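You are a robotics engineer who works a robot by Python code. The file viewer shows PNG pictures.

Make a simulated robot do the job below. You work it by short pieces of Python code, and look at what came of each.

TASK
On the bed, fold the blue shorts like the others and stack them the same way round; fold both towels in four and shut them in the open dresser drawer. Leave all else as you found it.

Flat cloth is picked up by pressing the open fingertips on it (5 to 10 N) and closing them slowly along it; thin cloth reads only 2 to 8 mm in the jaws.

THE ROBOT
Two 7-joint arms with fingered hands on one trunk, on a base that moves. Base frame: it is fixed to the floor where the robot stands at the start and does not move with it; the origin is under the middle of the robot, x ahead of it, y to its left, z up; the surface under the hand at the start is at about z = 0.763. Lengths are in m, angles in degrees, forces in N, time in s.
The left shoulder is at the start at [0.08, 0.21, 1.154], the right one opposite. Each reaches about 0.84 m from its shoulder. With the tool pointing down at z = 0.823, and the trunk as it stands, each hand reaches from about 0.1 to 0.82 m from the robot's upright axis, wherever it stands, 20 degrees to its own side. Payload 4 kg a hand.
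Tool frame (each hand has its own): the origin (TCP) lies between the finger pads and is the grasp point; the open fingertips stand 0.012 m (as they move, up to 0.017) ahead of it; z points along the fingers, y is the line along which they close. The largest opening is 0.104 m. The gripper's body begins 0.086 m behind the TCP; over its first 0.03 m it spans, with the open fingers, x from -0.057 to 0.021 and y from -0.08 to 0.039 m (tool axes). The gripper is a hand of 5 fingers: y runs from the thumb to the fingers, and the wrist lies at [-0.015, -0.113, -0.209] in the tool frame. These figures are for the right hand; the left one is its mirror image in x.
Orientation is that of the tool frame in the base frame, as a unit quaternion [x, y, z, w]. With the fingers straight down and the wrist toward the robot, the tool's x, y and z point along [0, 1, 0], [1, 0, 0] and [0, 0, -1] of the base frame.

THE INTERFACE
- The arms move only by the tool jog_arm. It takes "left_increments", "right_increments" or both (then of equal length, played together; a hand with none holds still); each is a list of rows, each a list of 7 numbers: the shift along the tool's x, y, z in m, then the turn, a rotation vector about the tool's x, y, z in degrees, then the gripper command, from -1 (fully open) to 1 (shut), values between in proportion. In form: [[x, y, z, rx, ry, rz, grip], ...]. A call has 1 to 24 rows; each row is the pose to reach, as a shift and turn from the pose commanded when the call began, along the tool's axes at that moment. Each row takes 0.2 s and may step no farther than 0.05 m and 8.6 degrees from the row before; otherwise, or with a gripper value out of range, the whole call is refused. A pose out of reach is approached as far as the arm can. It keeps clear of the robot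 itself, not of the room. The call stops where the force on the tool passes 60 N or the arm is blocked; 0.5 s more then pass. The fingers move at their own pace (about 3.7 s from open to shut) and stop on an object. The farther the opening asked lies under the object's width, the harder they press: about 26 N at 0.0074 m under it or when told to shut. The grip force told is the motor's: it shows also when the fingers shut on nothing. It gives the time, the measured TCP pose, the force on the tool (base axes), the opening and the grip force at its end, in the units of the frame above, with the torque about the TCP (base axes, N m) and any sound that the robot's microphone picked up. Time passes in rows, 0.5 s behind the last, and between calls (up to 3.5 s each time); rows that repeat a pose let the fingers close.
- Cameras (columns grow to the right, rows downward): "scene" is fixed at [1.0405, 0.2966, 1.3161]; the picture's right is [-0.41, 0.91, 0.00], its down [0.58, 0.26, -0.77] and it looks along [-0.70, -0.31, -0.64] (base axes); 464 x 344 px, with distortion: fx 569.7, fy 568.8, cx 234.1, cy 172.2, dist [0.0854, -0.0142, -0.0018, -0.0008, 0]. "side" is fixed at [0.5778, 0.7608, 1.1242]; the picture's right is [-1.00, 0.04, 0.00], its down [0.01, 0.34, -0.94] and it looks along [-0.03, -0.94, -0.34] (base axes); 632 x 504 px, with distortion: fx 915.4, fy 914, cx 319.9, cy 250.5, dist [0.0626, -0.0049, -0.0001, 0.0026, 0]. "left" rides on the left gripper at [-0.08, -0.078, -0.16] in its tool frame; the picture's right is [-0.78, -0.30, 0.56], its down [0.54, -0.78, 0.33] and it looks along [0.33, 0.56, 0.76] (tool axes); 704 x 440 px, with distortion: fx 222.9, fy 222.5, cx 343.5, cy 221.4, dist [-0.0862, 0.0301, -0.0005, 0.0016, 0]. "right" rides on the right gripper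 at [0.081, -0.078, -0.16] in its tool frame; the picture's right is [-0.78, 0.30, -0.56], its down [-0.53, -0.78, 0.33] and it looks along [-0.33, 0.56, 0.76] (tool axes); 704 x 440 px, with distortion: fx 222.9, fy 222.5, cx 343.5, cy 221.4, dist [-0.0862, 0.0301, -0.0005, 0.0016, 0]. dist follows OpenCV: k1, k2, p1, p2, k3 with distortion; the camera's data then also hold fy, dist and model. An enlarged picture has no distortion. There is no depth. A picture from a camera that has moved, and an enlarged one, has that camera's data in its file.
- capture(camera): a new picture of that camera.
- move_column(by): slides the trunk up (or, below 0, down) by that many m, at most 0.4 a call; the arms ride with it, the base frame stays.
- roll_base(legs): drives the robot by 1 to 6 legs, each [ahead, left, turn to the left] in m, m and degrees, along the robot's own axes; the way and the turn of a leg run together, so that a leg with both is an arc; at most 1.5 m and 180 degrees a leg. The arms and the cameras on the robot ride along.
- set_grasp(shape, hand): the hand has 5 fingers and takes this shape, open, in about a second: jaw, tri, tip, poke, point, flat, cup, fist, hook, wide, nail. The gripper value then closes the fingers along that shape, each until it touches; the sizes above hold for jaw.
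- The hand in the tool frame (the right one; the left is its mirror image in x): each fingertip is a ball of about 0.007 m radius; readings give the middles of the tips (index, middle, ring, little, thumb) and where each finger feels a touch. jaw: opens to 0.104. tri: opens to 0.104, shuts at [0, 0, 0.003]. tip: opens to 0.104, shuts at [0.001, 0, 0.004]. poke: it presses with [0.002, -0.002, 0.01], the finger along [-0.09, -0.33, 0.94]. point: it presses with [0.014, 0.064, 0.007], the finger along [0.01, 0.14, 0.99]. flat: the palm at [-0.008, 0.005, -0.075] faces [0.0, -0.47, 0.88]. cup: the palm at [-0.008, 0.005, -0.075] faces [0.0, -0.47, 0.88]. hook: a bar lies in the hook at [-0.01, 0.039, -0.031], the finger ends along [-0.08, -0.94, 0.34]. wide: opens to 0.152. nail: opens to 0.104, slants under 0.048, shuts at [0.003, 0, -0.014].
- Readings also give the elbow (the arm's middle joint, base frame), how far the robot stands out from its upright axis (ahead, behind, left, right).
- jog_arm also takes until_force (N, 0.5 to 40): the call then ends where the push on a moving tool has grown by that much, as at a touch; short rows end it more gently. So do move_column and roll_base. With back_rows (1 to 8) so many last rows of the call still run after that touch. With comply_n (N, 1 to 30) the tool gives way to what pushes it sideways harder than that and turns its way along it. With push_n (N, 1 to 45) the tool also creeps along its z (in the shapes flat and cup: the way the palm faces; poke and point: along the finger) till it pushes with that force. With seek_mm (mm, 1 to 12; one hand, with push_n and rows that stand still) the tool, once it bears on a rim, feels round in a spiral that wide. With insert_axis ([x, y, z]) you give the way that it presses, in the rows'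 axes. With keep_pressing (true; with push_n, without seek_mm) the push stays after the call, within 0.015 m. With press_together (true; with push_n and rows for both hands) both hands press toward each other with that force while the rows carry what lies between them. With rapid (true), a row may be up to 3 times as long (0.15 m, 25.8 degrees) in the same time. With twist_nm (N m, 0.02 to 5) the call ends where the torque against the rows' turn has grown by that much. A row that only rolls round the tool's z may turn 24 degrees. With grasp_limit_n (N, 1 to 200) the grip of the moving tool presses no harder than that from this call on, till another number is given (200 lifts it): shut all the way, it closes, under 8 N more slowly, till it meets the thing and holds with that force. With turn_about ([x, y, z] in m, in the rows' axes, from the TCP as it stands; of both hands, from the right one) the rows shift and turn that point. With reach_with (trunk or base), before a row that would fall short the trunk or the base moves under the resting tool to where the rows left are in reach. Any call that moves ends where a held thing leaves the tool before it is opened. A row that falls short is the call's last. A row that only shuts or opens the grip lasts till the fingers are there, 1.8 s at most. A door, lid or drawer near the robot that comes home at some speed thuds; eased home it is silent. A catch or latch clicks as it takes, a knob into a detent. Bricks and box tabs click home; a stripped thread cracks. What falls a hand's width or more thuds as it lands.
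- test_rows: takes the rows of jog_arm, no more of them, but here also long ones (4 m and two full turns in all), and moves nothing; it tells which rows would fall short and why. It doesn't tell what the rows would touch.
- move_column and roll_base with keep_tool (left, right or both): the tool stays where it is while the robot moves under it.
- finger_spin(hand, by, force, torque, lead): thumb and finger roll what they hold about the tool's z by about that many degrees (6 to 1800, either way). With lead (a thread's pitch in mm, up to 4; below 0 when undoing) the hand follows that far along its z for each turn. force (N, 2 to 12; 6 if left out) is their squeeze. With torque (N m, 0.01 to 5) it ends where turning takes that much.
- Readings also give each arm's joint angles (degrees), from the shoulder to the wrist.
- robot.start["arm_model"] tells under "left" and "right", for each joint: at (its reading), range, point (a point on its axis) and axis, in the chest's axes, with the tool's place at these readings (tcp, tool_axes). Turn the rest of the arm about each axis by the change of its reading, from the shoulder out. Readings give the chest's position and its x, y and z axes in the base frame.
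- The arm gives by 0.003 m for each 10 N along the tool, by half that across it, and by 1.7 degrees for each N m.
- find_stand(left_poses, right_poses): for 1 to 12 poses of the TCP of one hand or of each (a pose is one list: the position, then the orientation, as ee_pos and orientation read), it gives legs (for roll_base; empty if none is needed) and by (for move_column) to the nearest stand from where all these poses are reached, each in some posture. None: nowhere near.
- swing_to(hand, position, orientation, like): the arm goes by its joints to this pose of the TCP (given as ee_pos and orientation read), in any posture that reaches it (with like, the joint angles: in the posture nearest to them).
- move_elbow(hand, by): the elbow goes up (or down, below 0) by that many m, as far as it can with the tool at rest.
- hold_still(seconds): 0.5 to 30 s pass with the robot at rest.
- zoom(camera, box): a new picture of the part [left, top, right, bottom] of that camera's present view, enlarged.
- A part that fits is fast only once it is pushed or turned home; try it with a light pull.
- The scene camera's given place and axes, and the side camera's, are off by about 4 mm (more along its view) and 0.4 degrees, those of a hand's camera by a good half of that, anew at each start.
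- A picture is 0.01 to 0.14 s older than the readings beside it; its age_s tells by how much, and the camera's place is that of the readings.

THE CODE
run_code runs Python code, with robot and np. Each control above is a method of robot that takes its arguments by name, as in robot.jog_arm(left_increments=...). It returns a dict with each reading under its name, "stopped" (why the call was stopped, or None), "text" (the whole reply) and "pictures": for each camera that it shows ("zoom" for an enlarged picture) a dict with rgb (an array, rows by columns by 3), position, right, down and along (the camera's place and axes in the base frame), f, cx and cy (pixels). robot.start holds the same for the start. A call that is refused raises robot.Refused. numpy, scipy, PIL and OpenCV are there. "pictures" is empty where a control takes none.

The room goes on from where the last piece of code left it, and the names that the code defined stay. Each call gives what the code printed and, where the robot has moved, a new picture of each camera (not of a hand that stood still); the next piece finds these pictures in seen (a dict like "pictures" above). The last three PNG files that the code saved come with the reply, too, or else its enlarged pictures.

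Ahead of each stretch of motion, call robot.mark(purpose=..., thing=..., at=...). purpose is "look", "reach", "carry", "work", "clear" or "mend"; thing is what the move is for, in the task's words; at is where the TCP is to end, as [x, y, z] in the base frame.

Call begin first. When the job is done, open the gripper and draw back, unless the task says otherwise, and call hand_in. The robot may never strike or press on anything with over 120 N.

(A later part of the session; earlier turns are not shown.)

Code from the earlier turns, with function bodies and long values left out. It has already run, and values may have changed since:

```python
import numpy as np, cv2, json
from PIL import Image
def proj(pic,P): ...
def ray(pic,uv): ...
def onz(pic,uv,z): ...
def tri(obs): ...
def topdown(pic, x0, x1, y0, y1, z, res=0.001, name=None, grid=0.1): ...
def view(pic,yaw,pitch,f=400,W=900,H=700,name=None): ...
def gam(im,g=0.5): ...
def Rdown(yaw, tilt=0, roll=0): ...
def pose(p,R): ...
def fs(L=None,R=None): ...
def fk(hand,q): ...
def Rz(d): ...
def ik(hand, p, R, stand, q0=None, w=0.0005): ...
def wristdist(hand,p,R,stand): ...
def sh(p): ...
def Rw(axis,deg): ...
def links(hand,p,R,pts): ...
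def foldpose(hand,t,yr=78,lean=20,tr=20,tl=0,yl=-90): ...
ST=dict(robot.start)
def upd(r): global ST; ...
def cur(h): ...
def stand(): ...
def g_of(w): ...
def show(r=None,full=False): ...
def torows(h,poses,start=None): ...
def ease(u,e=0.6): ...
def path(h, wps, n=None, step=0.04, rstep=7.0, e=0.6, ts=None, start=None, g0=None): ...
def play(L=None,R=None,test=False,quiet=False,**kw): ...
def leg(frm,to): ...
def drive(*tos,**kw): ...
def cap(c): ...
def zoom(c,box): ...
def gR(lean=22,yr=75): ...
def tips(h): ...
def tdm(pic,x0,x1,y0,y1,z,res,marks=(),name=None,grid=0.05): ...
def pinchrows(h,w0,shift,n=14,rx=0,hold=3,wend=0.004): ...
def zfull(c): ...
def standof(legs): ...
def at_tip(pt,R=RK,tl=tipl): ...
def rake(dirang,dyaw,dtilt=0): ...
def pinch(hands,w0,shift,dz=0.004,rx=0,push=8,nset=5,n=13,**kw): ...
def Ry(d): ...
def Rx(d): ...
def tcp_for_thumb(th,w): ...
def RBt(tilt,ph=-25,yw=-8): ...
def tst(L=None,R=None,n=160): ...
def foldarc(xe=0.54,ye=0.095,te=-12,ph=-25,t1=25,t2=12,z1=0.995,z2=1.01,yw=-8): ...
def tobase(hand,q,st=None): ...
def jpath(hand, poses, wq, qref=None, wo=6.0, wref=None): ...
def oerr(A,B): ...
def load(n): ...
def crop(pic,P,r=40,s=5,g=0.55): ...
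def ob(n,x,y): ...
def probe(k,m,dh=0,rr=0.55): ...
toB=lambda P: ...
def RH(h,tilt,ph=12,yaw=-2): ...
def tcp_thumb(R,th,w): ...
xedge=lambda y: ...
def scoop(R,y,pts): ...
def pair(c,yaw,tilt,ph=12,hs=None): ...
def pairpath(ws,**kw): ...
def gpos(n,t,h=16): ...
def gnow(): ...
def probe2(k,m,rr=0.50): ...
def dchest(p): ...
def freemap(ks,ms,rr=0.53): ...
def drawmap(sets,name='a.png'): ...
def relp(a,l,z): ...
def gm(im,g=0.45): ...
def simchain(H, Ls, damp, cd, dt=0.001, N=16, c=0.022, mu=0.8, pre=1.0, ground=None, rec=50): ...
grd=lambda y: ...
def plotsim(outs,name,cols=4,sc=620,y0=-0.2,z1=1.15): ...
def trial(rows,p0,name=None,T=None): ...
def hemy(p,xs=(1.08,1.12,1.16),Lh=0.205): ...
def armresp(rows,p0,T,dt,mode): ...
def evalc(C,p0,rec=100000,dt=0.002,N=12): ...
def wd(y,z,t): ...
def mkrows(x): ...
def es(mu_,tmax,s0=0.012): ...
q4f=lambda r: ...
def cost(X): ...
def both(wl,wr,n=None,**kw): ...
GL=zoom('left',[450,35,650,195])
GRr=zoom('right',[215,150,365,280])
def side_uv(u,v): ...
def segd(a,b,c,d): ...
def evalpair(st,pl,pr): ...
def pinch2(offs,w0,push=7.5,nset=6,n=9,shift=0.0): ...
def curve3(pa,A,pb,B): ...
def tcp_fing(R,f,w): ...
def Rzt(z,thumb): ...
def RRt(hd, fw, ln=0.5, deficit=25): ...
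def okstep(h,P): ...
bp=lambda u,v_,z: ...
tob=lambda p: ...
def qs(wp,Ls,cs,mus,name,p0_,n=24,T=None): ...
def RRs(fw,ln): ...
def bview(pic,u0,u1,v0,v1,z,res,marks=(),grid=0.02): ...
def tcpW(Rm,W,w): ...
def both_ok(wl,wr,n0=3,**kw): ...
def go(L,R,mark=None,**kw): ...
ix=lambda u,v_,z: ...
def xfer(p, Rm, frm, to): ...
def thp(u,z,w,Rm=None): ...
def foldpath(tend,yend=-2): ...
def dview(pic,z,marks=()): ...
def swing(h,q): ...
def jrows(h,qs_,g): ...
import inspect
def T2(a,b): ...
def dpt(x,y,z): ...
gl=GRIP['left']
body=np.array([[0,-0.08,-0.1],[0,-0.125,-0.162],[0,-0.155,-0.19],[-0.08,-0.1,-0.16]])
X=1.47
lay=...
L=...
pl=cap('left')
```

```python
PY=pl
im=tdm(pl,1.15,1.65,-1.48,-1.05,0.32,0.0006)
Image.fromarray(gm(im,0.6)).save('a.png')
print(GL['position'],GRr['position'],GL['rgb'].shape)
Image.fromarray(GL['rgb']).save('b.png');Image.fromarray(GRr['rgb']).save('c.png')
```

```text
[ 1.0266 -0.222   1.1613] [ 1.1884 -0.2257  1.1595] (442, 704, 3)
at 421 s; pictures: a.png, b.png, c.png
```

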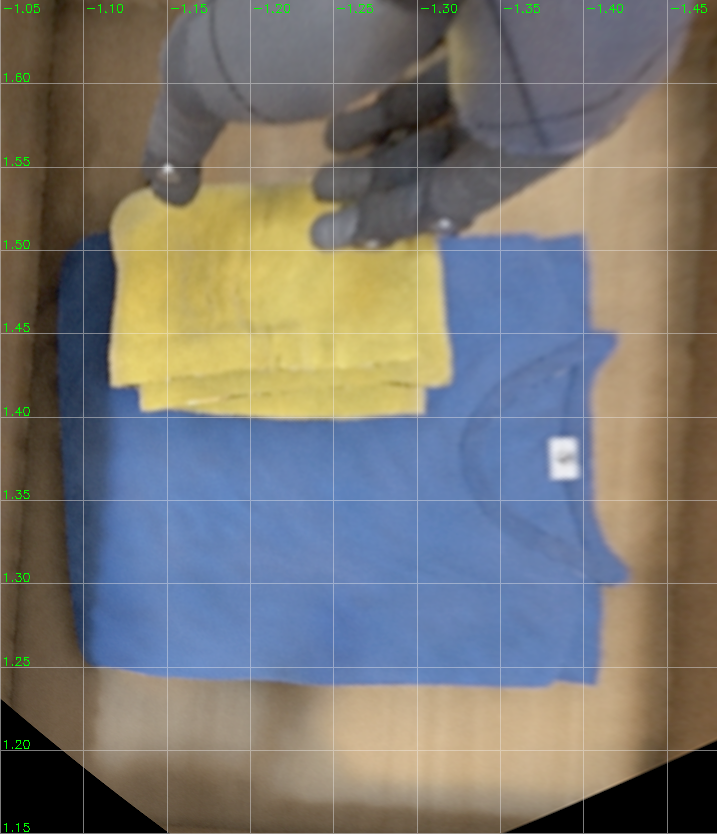

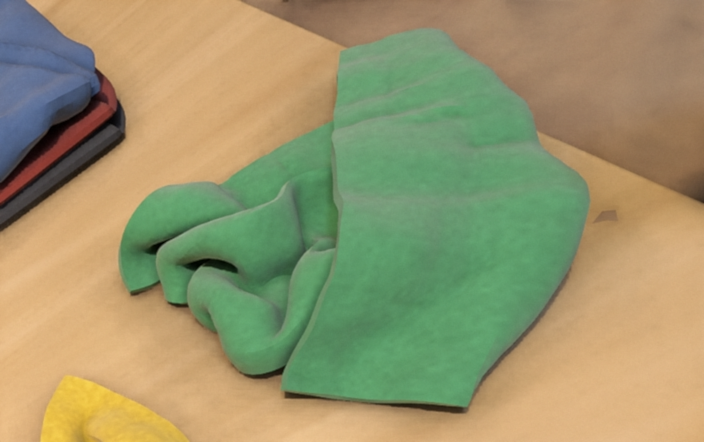

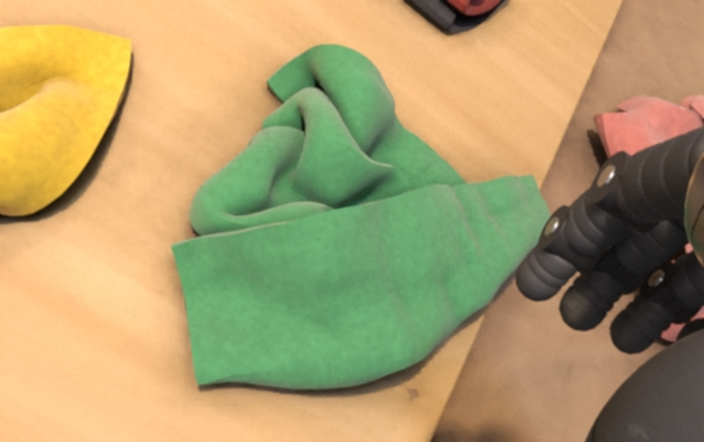

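```python
a=tdm(GRr,1.10,1.40,-0.18,0.14,0.779,0.0004);b=tdm(GL,1.10,1.40,-0.18,0.14,0.779,0.0004)
Image.fromarray(np.hstack([a,b])).save('a.png')
for nm,u,v in [('A',(283,391),(172,246)),('fold',(468,407),(198,385)),('C',(133,293),(268,83)),('B',(340,52),(532,177)),('bump',(255,373),(195,230))]:
    print(nm,tri([(GL,u),(GRr,v)]))
print(ST['cut short']);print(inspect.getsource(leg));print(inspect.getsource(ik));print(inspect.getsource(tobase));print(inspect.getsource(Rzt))
```

```text
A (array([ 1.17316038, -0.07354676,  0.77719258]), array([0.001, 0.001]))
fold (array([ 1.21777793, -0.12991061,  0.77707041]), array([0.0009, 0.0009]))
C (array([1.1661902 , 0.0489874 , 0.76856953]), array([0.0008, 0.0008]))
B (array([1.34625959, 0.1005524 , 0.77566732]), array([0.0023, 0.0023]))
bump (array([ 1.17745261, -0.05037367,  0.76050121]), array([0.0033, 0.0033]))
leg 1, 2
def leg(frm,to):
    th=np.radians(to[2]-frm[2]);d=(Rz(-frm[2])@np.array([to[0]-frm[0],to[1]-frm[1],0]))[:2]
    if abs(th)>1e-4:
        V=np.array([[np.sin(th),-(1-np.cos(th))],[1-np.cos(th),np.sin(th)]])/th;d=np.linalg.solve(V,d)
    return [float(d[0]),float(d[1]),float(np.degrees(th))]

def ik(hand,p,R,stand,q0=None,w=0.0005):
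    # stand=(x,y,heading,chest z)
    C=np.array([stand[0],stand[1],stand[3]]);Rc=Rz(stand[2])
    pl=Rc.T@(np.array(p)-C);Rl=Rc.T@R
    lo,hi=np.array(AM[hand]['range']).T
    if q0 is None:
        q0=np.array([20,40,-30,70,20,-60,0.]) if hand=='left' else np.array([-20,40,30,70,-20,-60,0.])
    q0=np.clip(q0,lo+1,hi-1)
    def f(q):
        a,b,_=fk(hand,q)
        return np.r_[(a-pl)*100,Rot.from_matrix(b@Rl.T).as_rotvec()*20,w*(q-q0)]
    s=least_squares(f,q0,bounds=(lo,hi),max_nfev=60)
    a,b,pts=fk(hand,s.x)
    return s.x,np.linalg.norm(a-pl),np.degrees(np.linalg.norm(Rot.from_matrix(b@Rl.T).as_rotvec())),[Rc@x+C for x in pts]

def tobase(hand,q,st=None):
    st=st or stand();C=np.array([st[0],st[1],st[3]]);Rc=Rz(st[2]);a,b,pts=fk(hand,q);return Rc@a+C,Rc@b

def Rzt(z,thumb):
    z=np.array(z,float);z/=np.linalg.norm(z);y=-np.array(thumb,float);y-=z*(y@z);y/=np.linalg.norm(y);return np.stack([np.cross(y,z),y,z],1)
at 421 s; pictures: a.png
```

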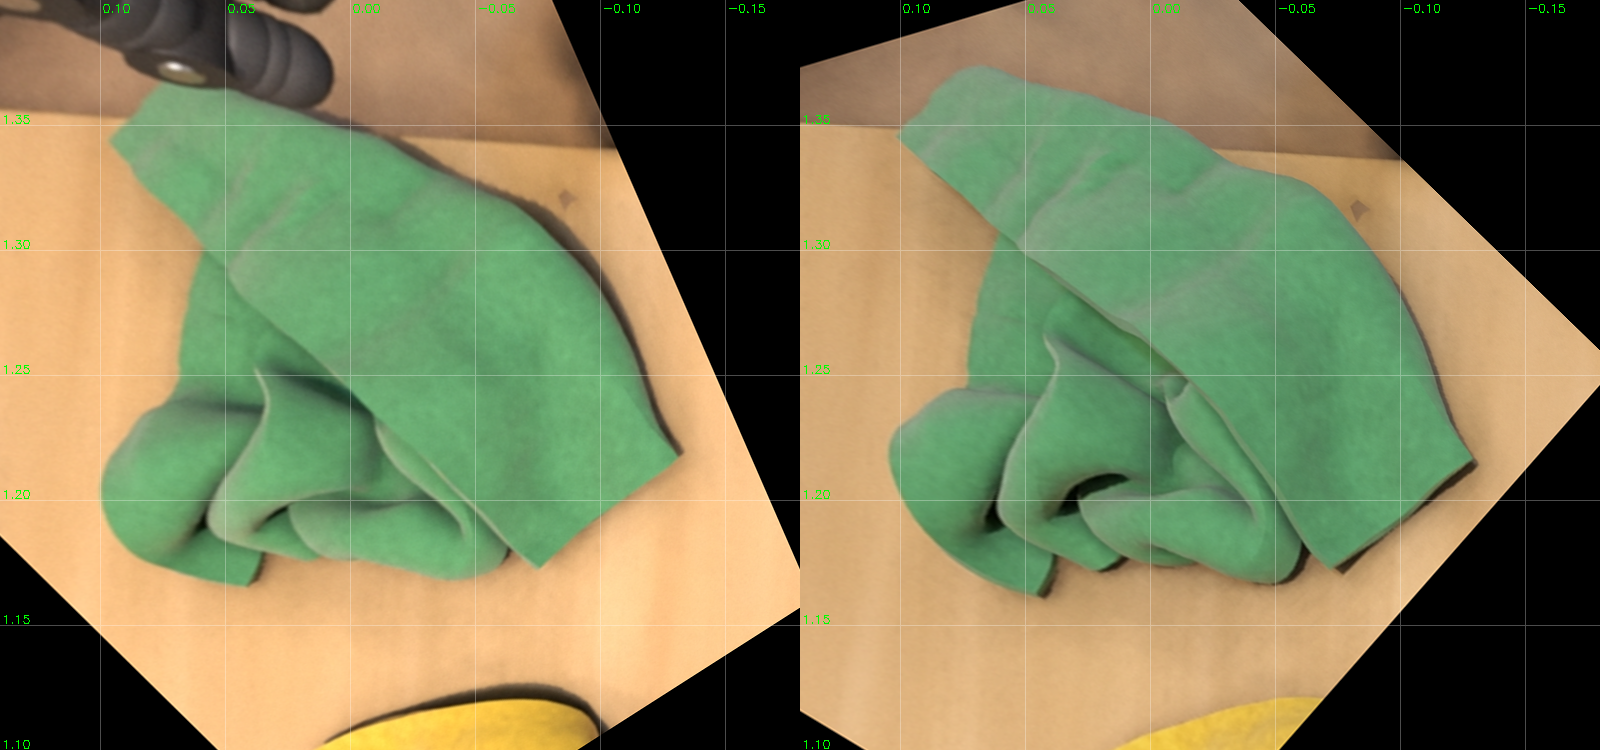

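```python
a=cv2.resize(gm(GL['rgb'][290:440,200:560],0.6),None,fx=4,fy=4,interpolation=cv2.INTER_CUBIC);Image.fromarray(a).save('a.png')
a=cv2.resize(gm(GRr['rgb'][170:410,140:440],0.7),None,fx=4,fy=4,interpolation=cv2.INTER_CUBIC);Image.fromarray(a).save('b.png')
a=cv2.resize(gm(GL['rgb'][150:400,100:360],0.6),None,fx=4,fy=4,interpolation=cv2.INTER_CUBIC);Image.fromarray(a).save('c.png')
print(tri([(GL,(606,216)),(GRr,(412,394))]))
```

```text
(array([ 1.32473494, -0.08081757,  0.7672185 ]), array([0.0018, 0.0018]))
at 421 s; pictures: a.png, b.png, c.png
```

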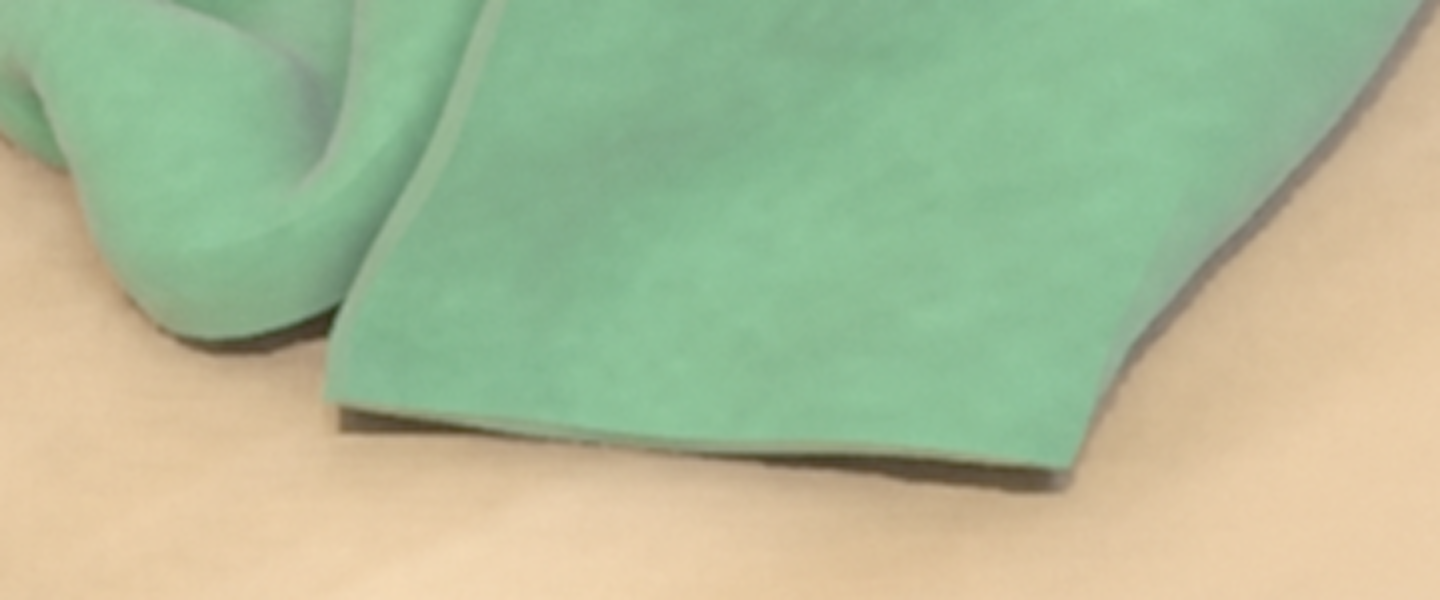

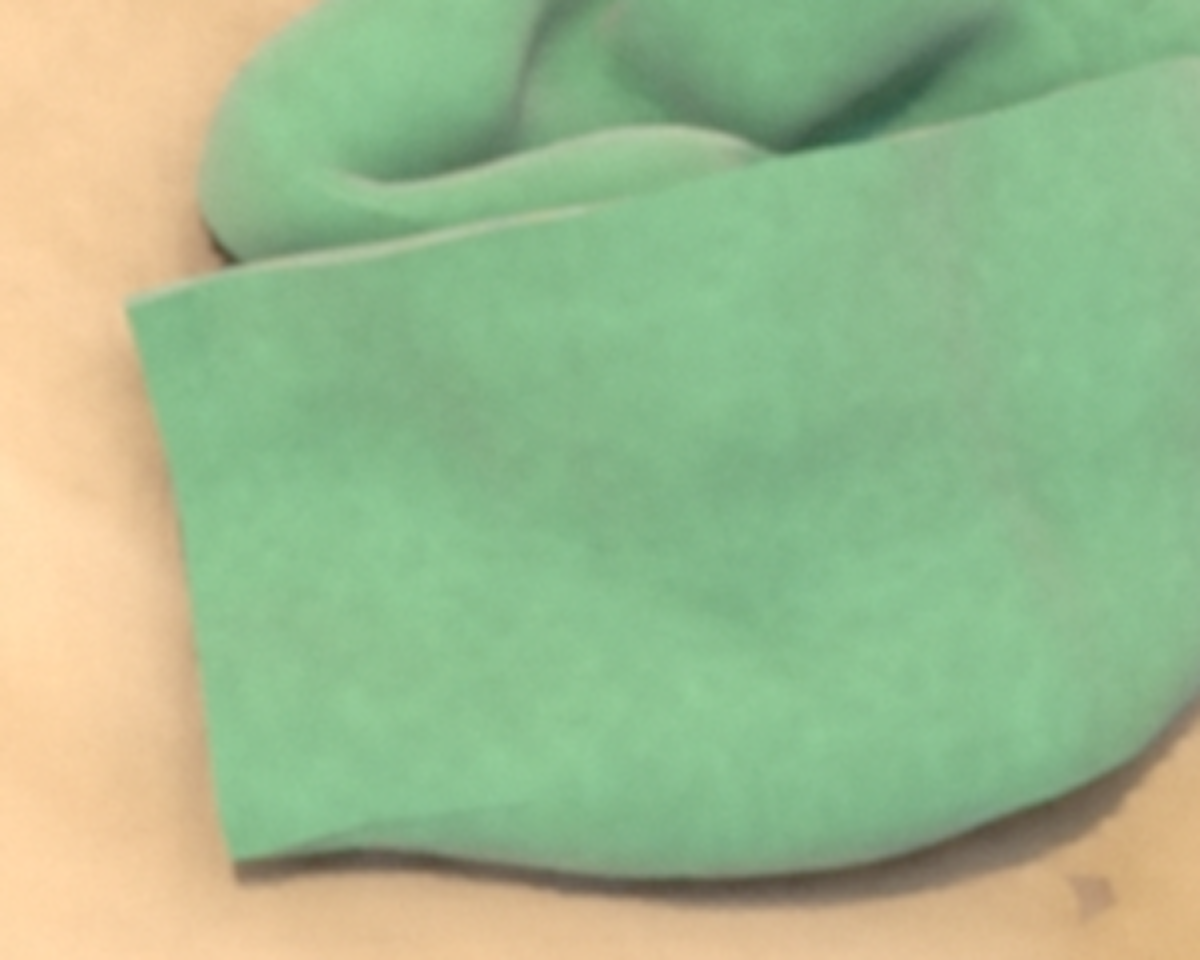

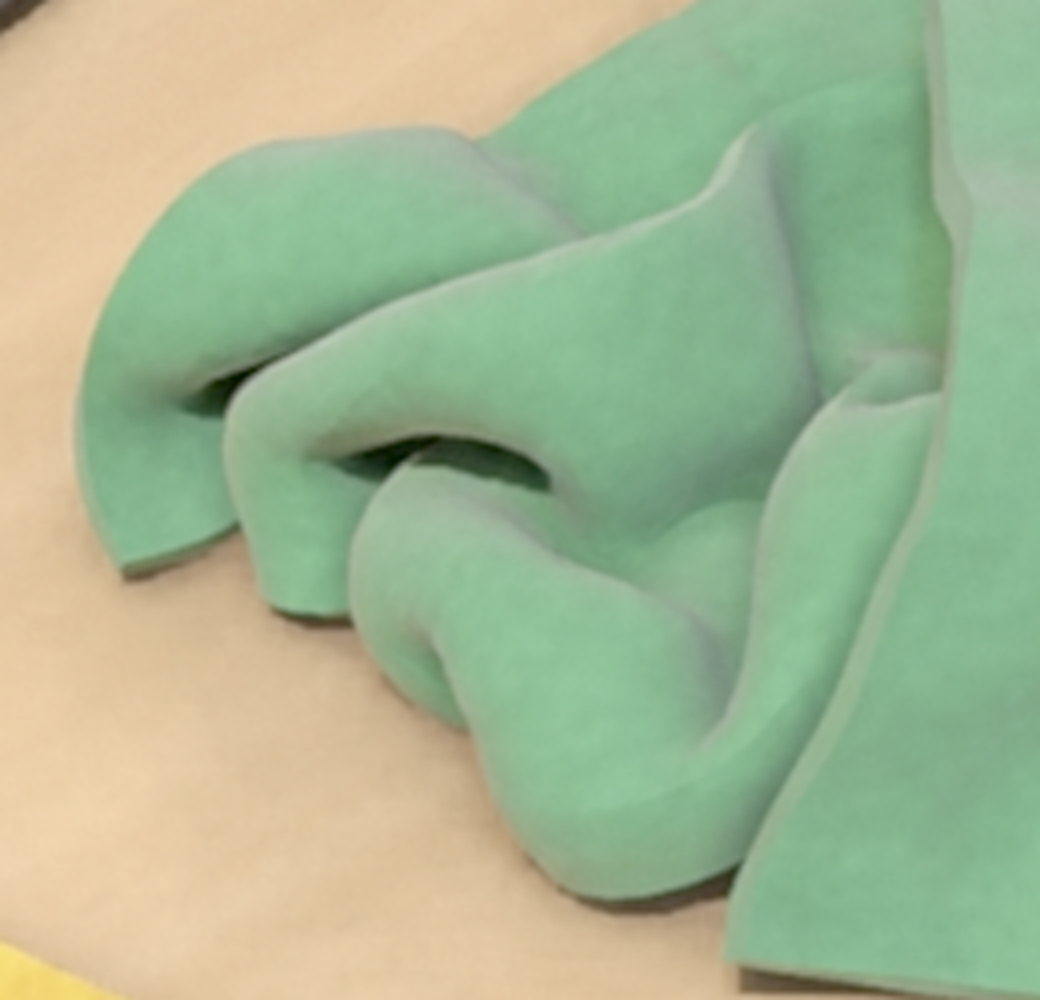

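```python
hd=stand()[2]
L,_=both_ok([(np.array([1.465,-1.185,0.56]),Rdown(hd+2,-4),g_of(0.04)),(relp(0.49,0.16,0.64),Rdown(hd,6),g_of(0.036))],None,6)
r=go(L,None,('clear','yellow towel'))
if r and not r['stopped']:
    robot.mark(purpose='reach',thing='green towel',at=[1.2,-0.1,0.97])
    r=upd(robot.move_column(by=0.33));show(r)
if r and not r['stopped']:
    print(leg(stand(),(1.34,-0.615,-269)))
    r=drive((1.34,-0.615,-269))
pl=cap('left');pr=cap('right')
Image.fromarray(gm(pl['rgb'],0.8)).resize((1408,880)).save('a.png');Image.fromarray(gm(pr['rgb'],0.8)).resize((1408,880)).save('b.png')
```

```text
t 422.6 stopped None base [1.313, -0.7118, -97.4] chest z 0.934
  left [1.4095, -1.2173, 0.6409] F [0.3, -0.7, 1.4] w 0.0365 gf 0.1 q [-10.1, 13.7, 2.9, 114.2, -5.4, -84.8, 5.1] elb [1.496, -0.866, 0.638]
  right [1.0368, -1.114, 0.6172] F [0.8, -0.2, 2.0] w 0.0389 gf 0.1 q [-25.7, -9.9, 19.3, 125.3, -16.3, -67.8, 22.9] elb [1.08, -0.696, 0.642]
   | left joints allow a turn about the tool's z of: [220.0, -200.0]
   | stops so far: 3
t 427.1 stopped None base [1.313, -0.7118, -97.4] chest z 1.2635
  left [1.4089, -1.2177, 0.9698] F [1.5, 1.4, 0.3] w 0.0369 gf 0.0 q [-11.1, 13.6, 3.9, 114.1, -5.4, -84.7, 4.9] elb [1.495, -0.865, 0.967]
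  right [1.0369, -1.1141, 0.9462] F [-1.0, 0.3, 0.9] w 0.0389 gf 0.0 q [-25.7, -10.0, 19.2, 125.4, -16.3, -67.8, 23.0] elb [1.0801, -0.695, 0.971]
   | stops so far: 3
[-0.03236443621115174, -0.1473840461602046, -171.6]
t 434.3 stopped None base [1.3365, -0.6096, 94.4] chest z 1.2636
  left [1.1469, -0.1333, 0.9708] F [-0.1, -0.6, -1.2] w 0.0369 gf 0.1 q [-11.0, 13.7, 3.9, 114.2, -5.5, -84.9, 4.9] elb [1.132, -0.495, 0.967]
  right [1.5323, -0.1606, 0.947] F [0.5, -0.8, 0.7] w 0.0389 gf 0.1 q [-25.7, -9.8, 19.3, 125.4, -16.2, -67.9, 22.8] elb [1.572, -0.58, 0.971]
   | stops so far: 3
   | cut short: leg 1
at 434 s; pictures: scene, right, left, side, a.png, b.png
```

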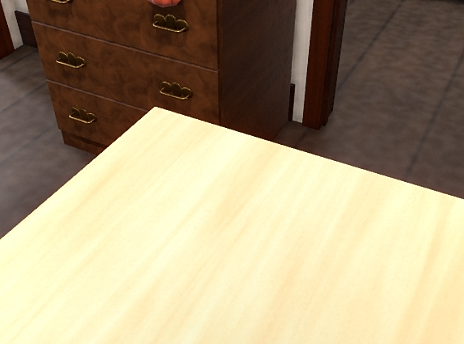

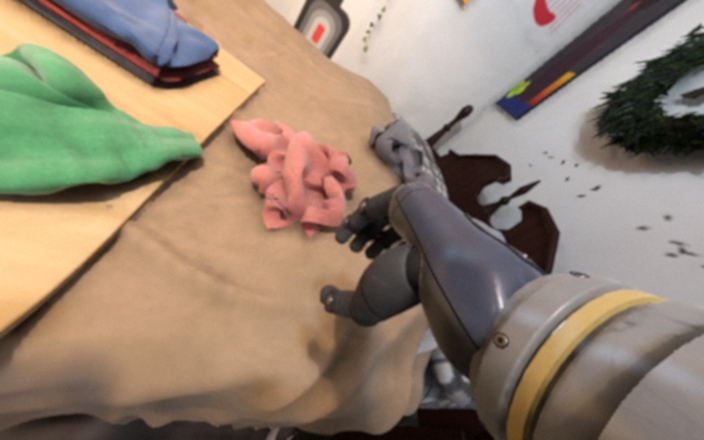

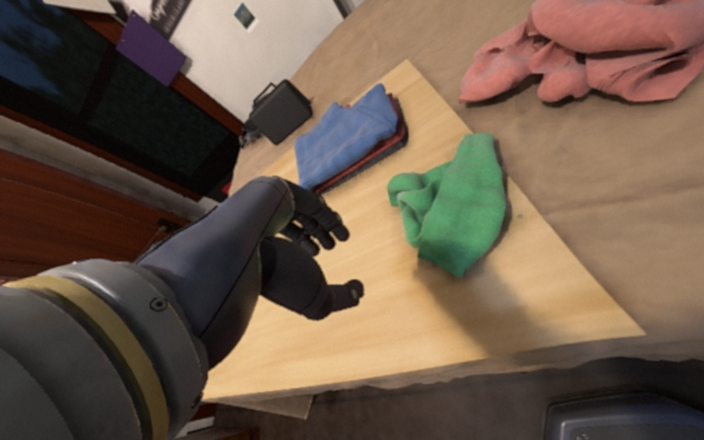

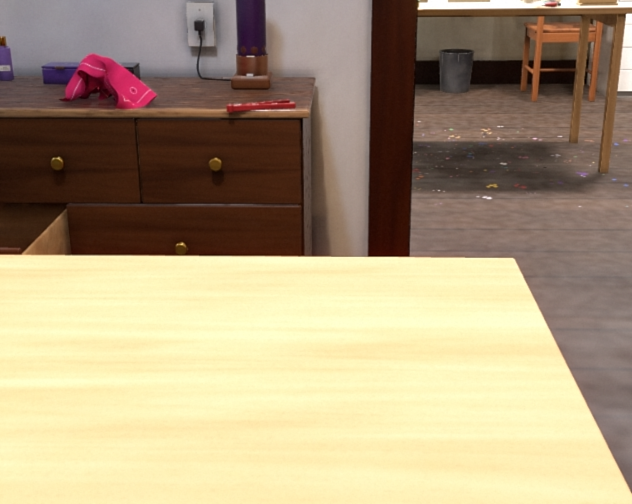

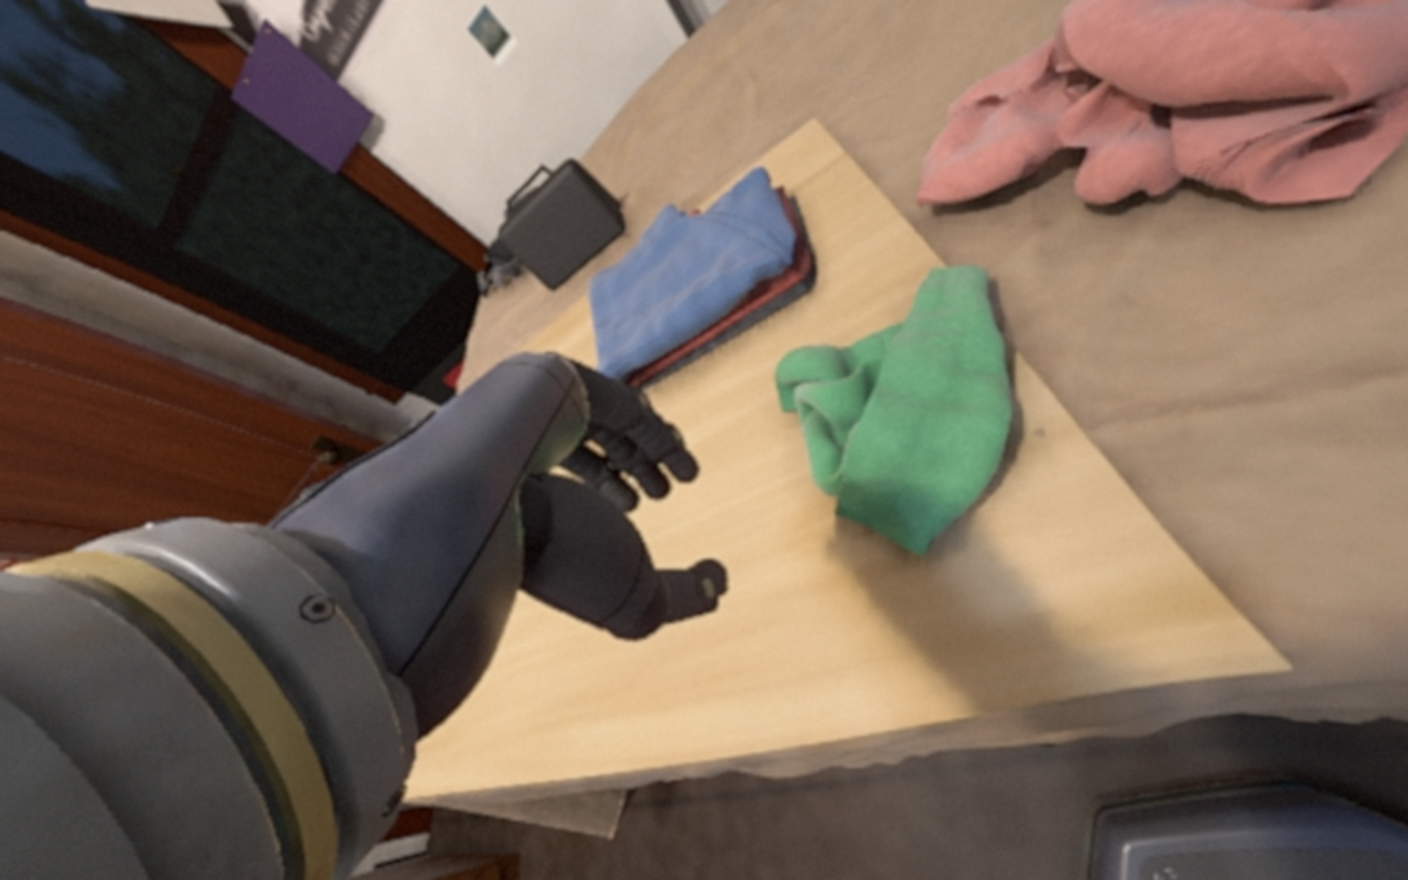

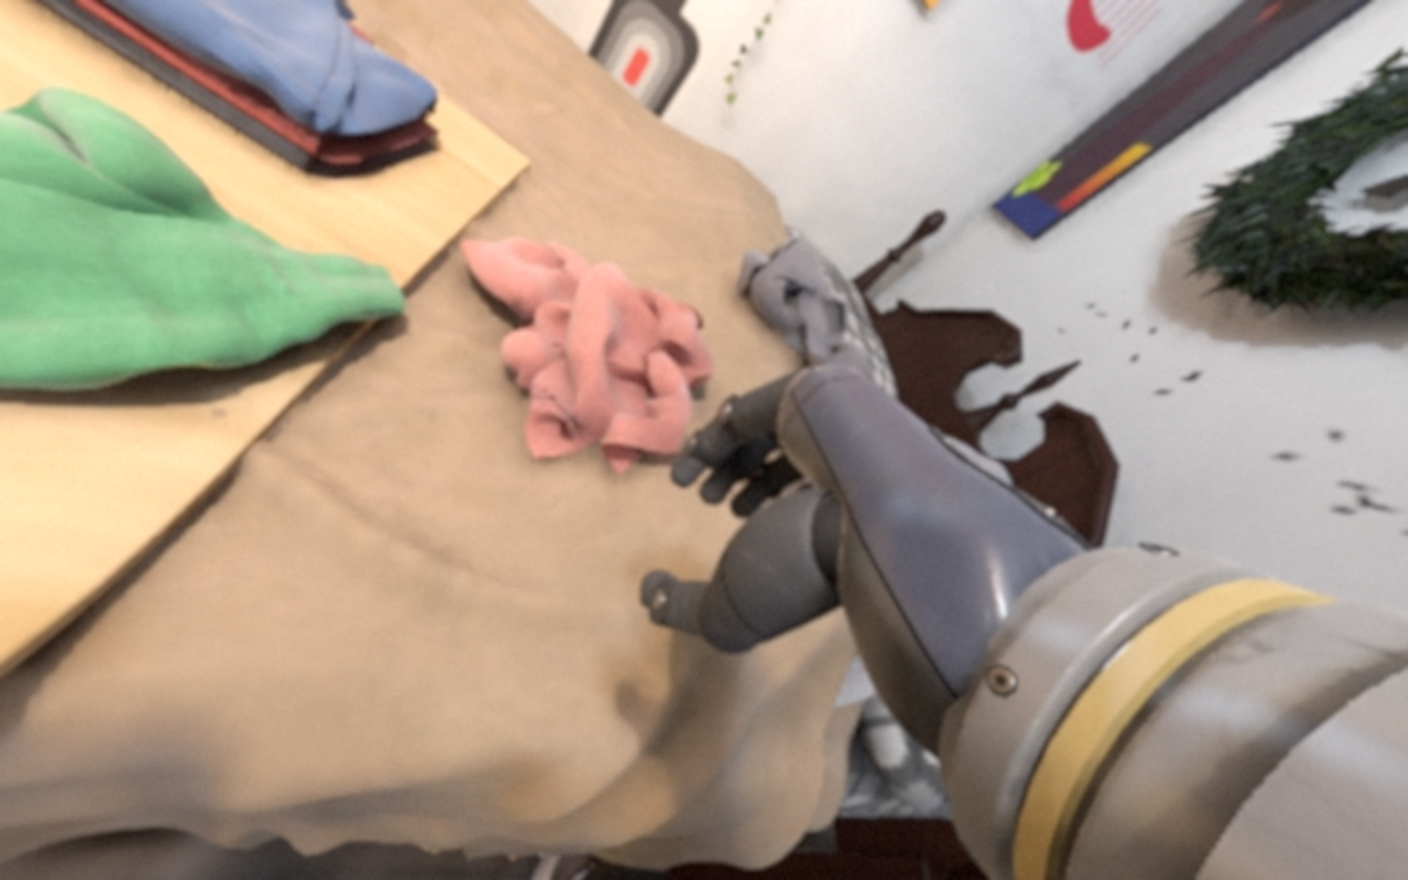

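```python
G1=zoom('left',[365,115,535,290]);G2=zoom('right',[0,30,230,210]);G3=zoom('left',[375,150,465,240])
for n,p in zip('abc',(G1,G2,G3)):
    print(p['rgb'].shape);Image.fromarray(p['rgb']).resize((p['rgb'].shape[1]*2,p['rgb'].shape[0]*2),Image.BICUBIC).save(n+'.png')
print(T2((812,118),(530,160)),T2((920,202),(462,243)),T2((1040,432),(217,412)),T2((1090,427),(265,440)))
```

```text
(442, 704, 3)
(442, 704, 3)
(442, 704, 3)
(array([1.376, 0.515, 0.764]), array([0.0016, 0.0016])) (array([1.374, 0.188, 0.782]), array([0.0001, 0.0001])) (array([ 1.319, -0.08 ,  0.77 ]), array([0.0009, 0.0009])) (array([ 1.346, -0.088,  0.767]), array([0.0013, 0.0013]))
at 434 s; pictures: a.png, b.png, c.png
```

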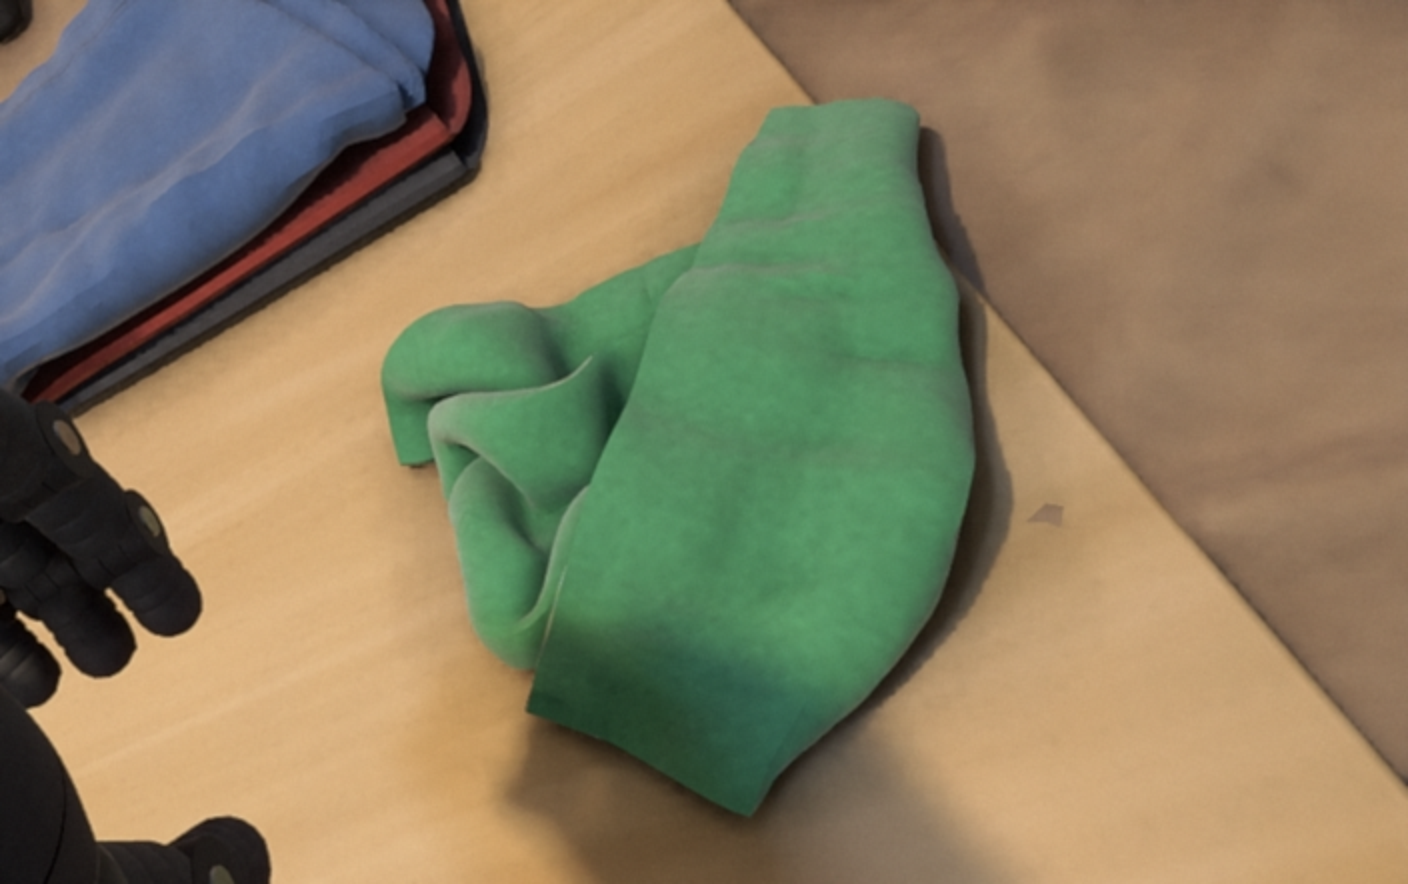

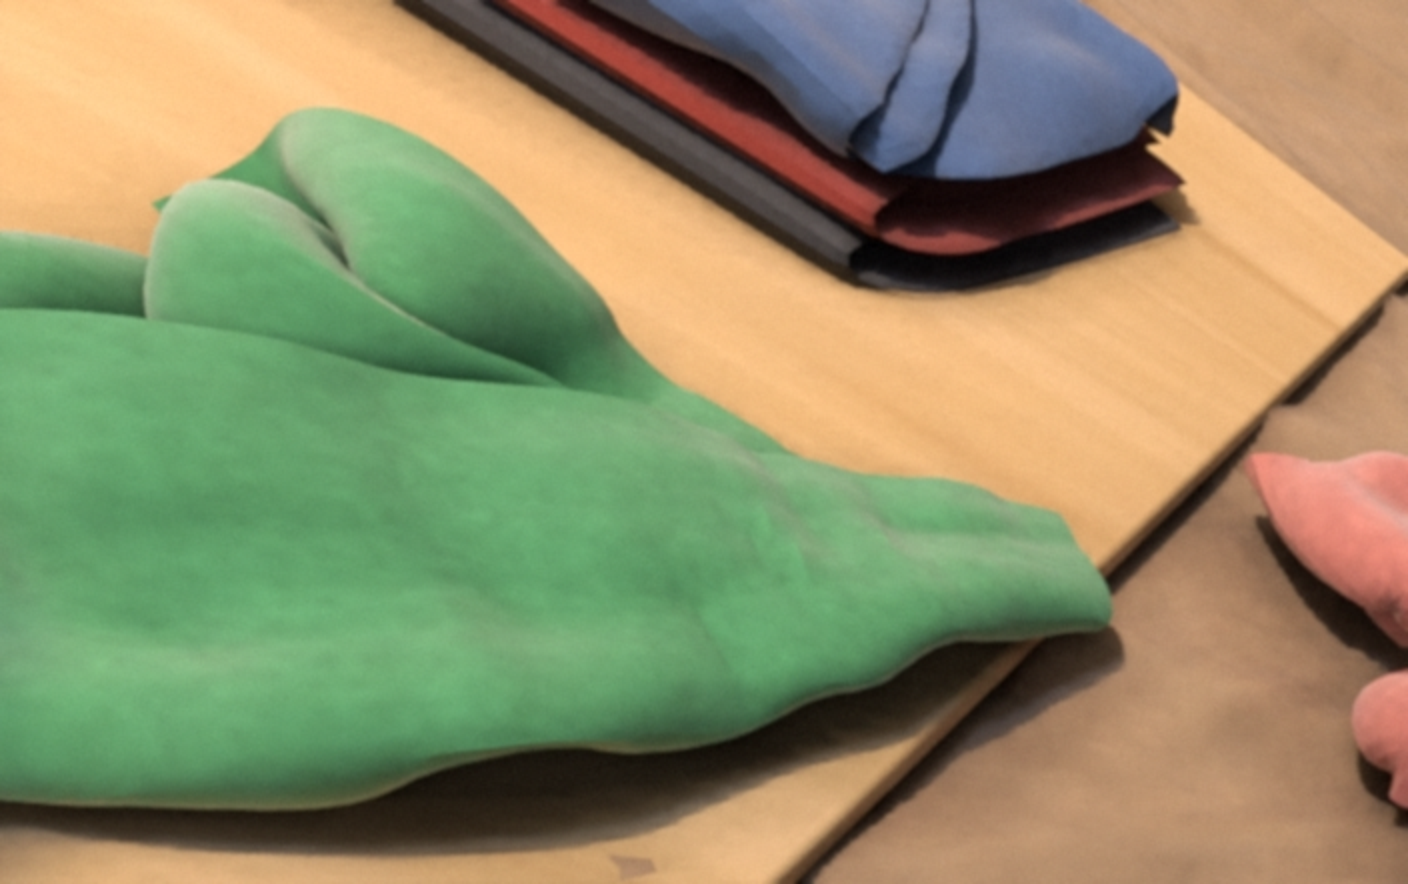

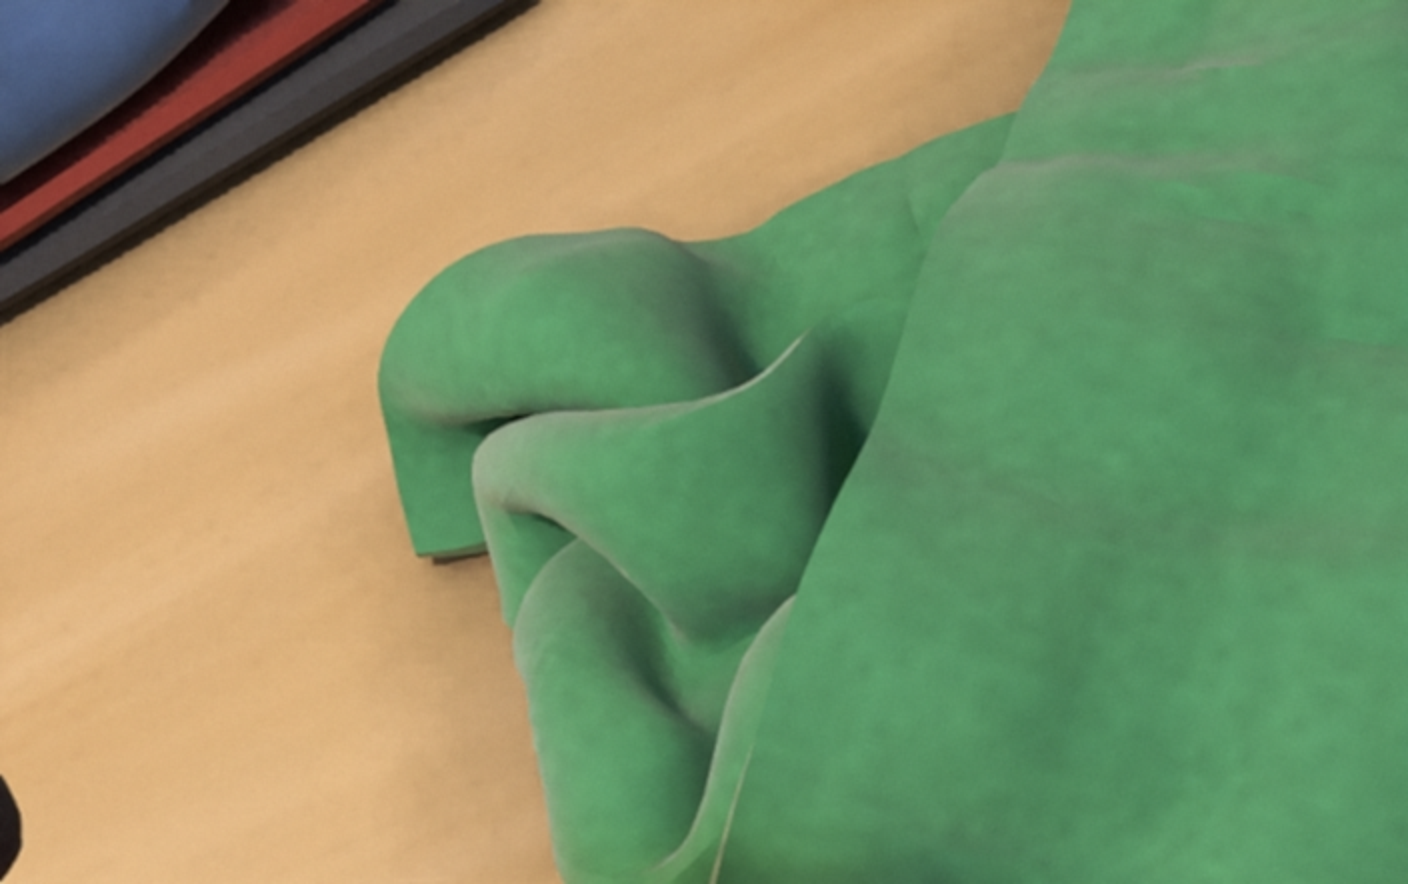

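```python
AB1=np.array([(527,711),(537,675),(545,640),(565,565),(590,487),(620,415),(650,330),(665,290),(693,265),(700,243),(740,155),(772,108)])/2-.25
ABL=[(283,391),(285,368),(296,347),(315,305),(330,262),(339,210),(333,160),(333,128),(338,85),(340,52)]
c=curve3(G1,AB1,GL,ABL);print(c);print(np.linalg.norm(np.diff(c[:,:3],axis=0),axis=1).sum())
AR1=np.array([(417,555),(400,480),(380,385),(395,325),(450,265),(530,235),(635,227),(690,240),(760,228),(880,165),(1013,113)])/2-.25
ARL=np.array([(122,570),(85,490),(78,400),(100,320),(160,225),(230,160),(290,138),(420,127),(480,140),(560,75),(690,0)])/4+[100,150]
c2=curve3(G3,AR1,GL,ARL);print(c2);print(np.linalg.norm(np.diff(c2[:,:3],axis=0),axis=1).sum())
def T3(*a):
    p,r=tri([(q,np.array(u)/s) for q,u,s in a]);return p.round(3),r
print('A',T3((G1,(527,711),2),(GL,(283,391),1),(GRr,(172,246),1)))
print('F',T3((G1,(751,816),2),(GL,(468,407),1),(GRr,(198,385),1)))
print('C',T3((G3,(417,555),2),(GL,(131,292),1),(G2,(152,205),2)))
print('B',T3((G1,(772,108),2),(GL,(340,52),1),(G2,(1058,514),2)))
print('mark',T3((G1,(1047,516),2),(GL,(606,216),1),(G2,(632,866),2)))
print('peak',T3((G3,(808,330),2),(GL,(288,181),1),(GRr,(392,166),1)))
```

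```text
[[ 1.168 -0.078  0.793  0.077]
 [ 1.176 -0.069  0.795  0.058]
 [ 1.184 -0.065  0.806  0.275]
 [ 1.202 -0.055  0.825  0.108]
 [ 1.22  -0.04   0.833  0.342]
 [ 1.237 -0.021  0.83   0.319]
 [ 1.258  0.006  0.824  0.299]
 [ 1.268  0.019  0.822  0.284]
 [ 1.281  0.033  0.809  0.247]
 [ 1.287  0.039  0.81   0.121]
 [ 1.314  0.069  0.804  0.179]
 [ 1.335  0.091  0.791  0.935]]
0.26161443451442
[[ 1.1600e+00  4.1000e-02  7.8500e-01  1.3300e-01]
 [ 1.1640e+00  5.5000e-02  7.9100e-01  1.8700e-01]
 [ 1.1860e+00 -3.0000e-03  8.8200e-01  1.6600e-01]
 [ 1.1820e+00  5.9000e-02  8.2500e-01  1.2100e-01]
 [ 1.1960e+00  5.9000e-02  8.3200e-01  7.3500e-01]
 [ 1.2090e+00  8.5000e-02  7.9900e-01  2.4000e-02]
 [ 1.2260e+00  7.0000e-02  8.0100e-01  1.7600e-01]
 [ 1.2330e+00  6.3000e-02  7.9800e-01  9.0000e-02]
 [ 1.2450e+00  7.1000e-02  7.8100e-01  3.4000e-02]
 [ 1.2670e+00  5.7000e-02  7.9500e-01  7.8500e-01]
 [ 1.2950e+00  8.0000e-02  7.6000e-01  1.1776e+01]]
0.40519743837341166
A (array([ 1.17 , -0.078,  0.789]), array([0.0029, 0.0013, 0.004 ]))
F (array([ 1.214, -0.132,  0.787]), array([0.0024, 0.0011, 0.0034]))
C (array([1.161, 0.044, 0.78 ]), array([0.0022, 0.0012, 0.0014]))
B (array([1.338, 0.095, 0.785]), array([0.002 , 0.0013, 0.0018]))
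mark (array([ 1.32 , -0.081,  0.772]), array([0.002 , 0.0016, 0.0014]))
peak (array([1.244, 0.015, 0.816]), array([0.0023, 0.0018, 0.0038]))
at 434 s; pictures: none, as the robot has not moved
```

```python
print('B',T3((G1,(772,108),2),(G2,(1058,514),2)),'C',T3((G3,(417,555),2),(G2,(152,205),2)),'mark',T3((G1,(1047,516),2),(G2,(632,866),2)))
AB2=np.array([(0,308),(150,318),(300,345),(400,372),(560,386),(650,402),(720,440),(790,454),(860,474),(950,480),(1000,500),(1058,514)])/2-.25
AB1b=np.array([(620,415),(650,330),(665,290),(693,265),(700,243),(720,205),(740,155),(756,133),(772,108)])/2-.25
print(curve3(G1,AB1b,G2,AB2))
for hd in (94,75,65,55):
  for tl in (-15,-28):
    st=(1.335,-0.60,hd,1.264)
    q,e,eo,pts=ik('left',[1.33,0.07,0.79],Rdown(95,tl),st,q0=np.array([-10,40,5,60,0,-80,0.]))
    print(hd,tl,q.round(0),round(e,4),round(eo,1),pts[3].round(2))
print(fk('left',np.array(ST['left_joint angles']))[2])
```

```text
B (array([1.338, 0.1  , 0.78 ]), array([0.0011, 0.0011])) C (array([1.157, 0.049, 0.774]), array([0.0003, 0.0003])) mark (array([ 1.319, -0.079,  0.766]), array([0.0005, 0.0005]))
[[ 1.237 -0.013  0.819  0.264]
 [ 1.259  0.014  0.814  0.067]
 [ 1.272  0.042  0.793  0.283]
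 [ 1.283  0.041  0.799  0.185]
 [ 1.29   0.053  0.793  0.175]
 [ 1.303  0.066  0.79   0.107]
 [ 1.32   0.09   0.78   0.174]
 [ 1.329  0.097  0.778  0.165]
 [ 1.338  0.1    0.782  3.402]]
94 -15 [-24.  65. -14.   2.   1. -43.  33.] 0.0189 4.8 [ 1.21 -0.29  1.12]
94 -28 [-22.  67. -21.   2.  15. -50.  27.] 0.0383 10.7 [ 1.2  -0.28  1.13]
75 -15 [ -5.  49.   4.  31. -12. -60.  27.] 0.0 0.0 [ 1.23 -0.27  1.05]
75 -28 [ -2.  66.  -2.   2.  -2. -58.  24.] 0.0047 1.4 [ 1.23 -0.22  1.12]
65 -15 [  4.  40.   9.  47. -14. -66.  22.] 0.0 0.0 [ 1.25 -0.28  1.02]
65 -28 [  8.  53.   6.  25.  -8. -70.  20.] 0.0 0.0 [ 1.25 -0.22  1.07]
55 -15 [ 12.  33.  15.  58. -14. -69.  16.] 0.0 0.0 [ 1.27 -0.28  1.  ]
55 -28 [ 18.  44.  12.  41. -11. -76.  15.] 0.0 0.0 [ 1.27 -0.23  1.04]
[array([0.0776, 0.2085, 0.0705]), array([0.07773616, 0.20862691, 0.0005001 ]), array([ 0.09879663,  0.20463232, -0.08689343]), array([ 0.1287679 ,  0.19778092, -0.29560026]), array([ 0.19170867,  0.19091164, -0.2207393 ]), array([ 0.3515013 ,  0.17257638, -0.09523351]), array([ 0.3994655 ,  0.17255114, -0.14627364])]
at 434 s; pictures: none, as the robot has not moved
```

```python
robot.mark(purpose='reach',thing='green towel',at=[1.325,0.072,0.8])
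r=drive((1.34,-0.598,64))
L,_=both_ok([(np.array([1.335,0.03,0.915]),Rdown(88,-12),g_of(0.036)),(np.array([1.318,0.085,0.858]),Rdown(97,-24),g_of(0.036))],None,7)
r=go(L,None,('reach','green towel',[1.325,0.072,0.8]))
pl=cap('left')
c=proj(pl,[1.325,0.07,0.785])[0];print(c)
G4=zoom('left',[c[0]-90,c[1]-60,c[0]+90,c[1]+60])
Image.fromarray(gm(G4['rgb'],0.8)).resize((1408,884),Image.BICUBIC).save('a.png')
```

```text
t 436.4 stopped None base [1.3416, -0.6005, 63.7] chest z 1.2636
  left [1.4198, -0.0906, 0.9709] F [-0.8, -0.1, 0.1] w 0.0369 gf 0.0 q [-11.0, 13.7, 3.9, 114.3, -5.5, -84.9, 4.9] elb [1.223, -0.395, 0.967]
  right [1.7374, -0.3105, 0.9473] F [-0.3, -0.6, 0.7] w 0.0389 gf 0.0 q [-25.7, -9.8, 19.3, 125.4, -16.2, -67.9, 22.8] elb [1.559, -0.692, 0.971]
   | stops so far: 3
t 438.9 stopped None base [1.3416, -0.6005, 63.7] chest z 1.2636
  left [1.3179, 0.0853, 0.8589] F [-0.1, -1.3, 0.6] w 0.0369 gf 0.0 q [7.7, 49.3, 14.3, 46.3, -14.4, -81.9, 15.7] elb [1.265, -0.233, 1.053]
  right [1.7374, -0.3103, 0.9473] F [0.3, -0.6, 1.0] w 0.0389 gf 0.0 q [-25.7, -10.0, 19.2, 125.6, -16.2, -67.9, 22.9] elb [1.559, -0.692, 0.971]
   | left joints allow a turn about the tool's z of: [60.0, -50.0]
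   | stops so far: 3
[382.19586854 260.21524115]
at 439 s; pictures: scene, right, left, side, a.png
```

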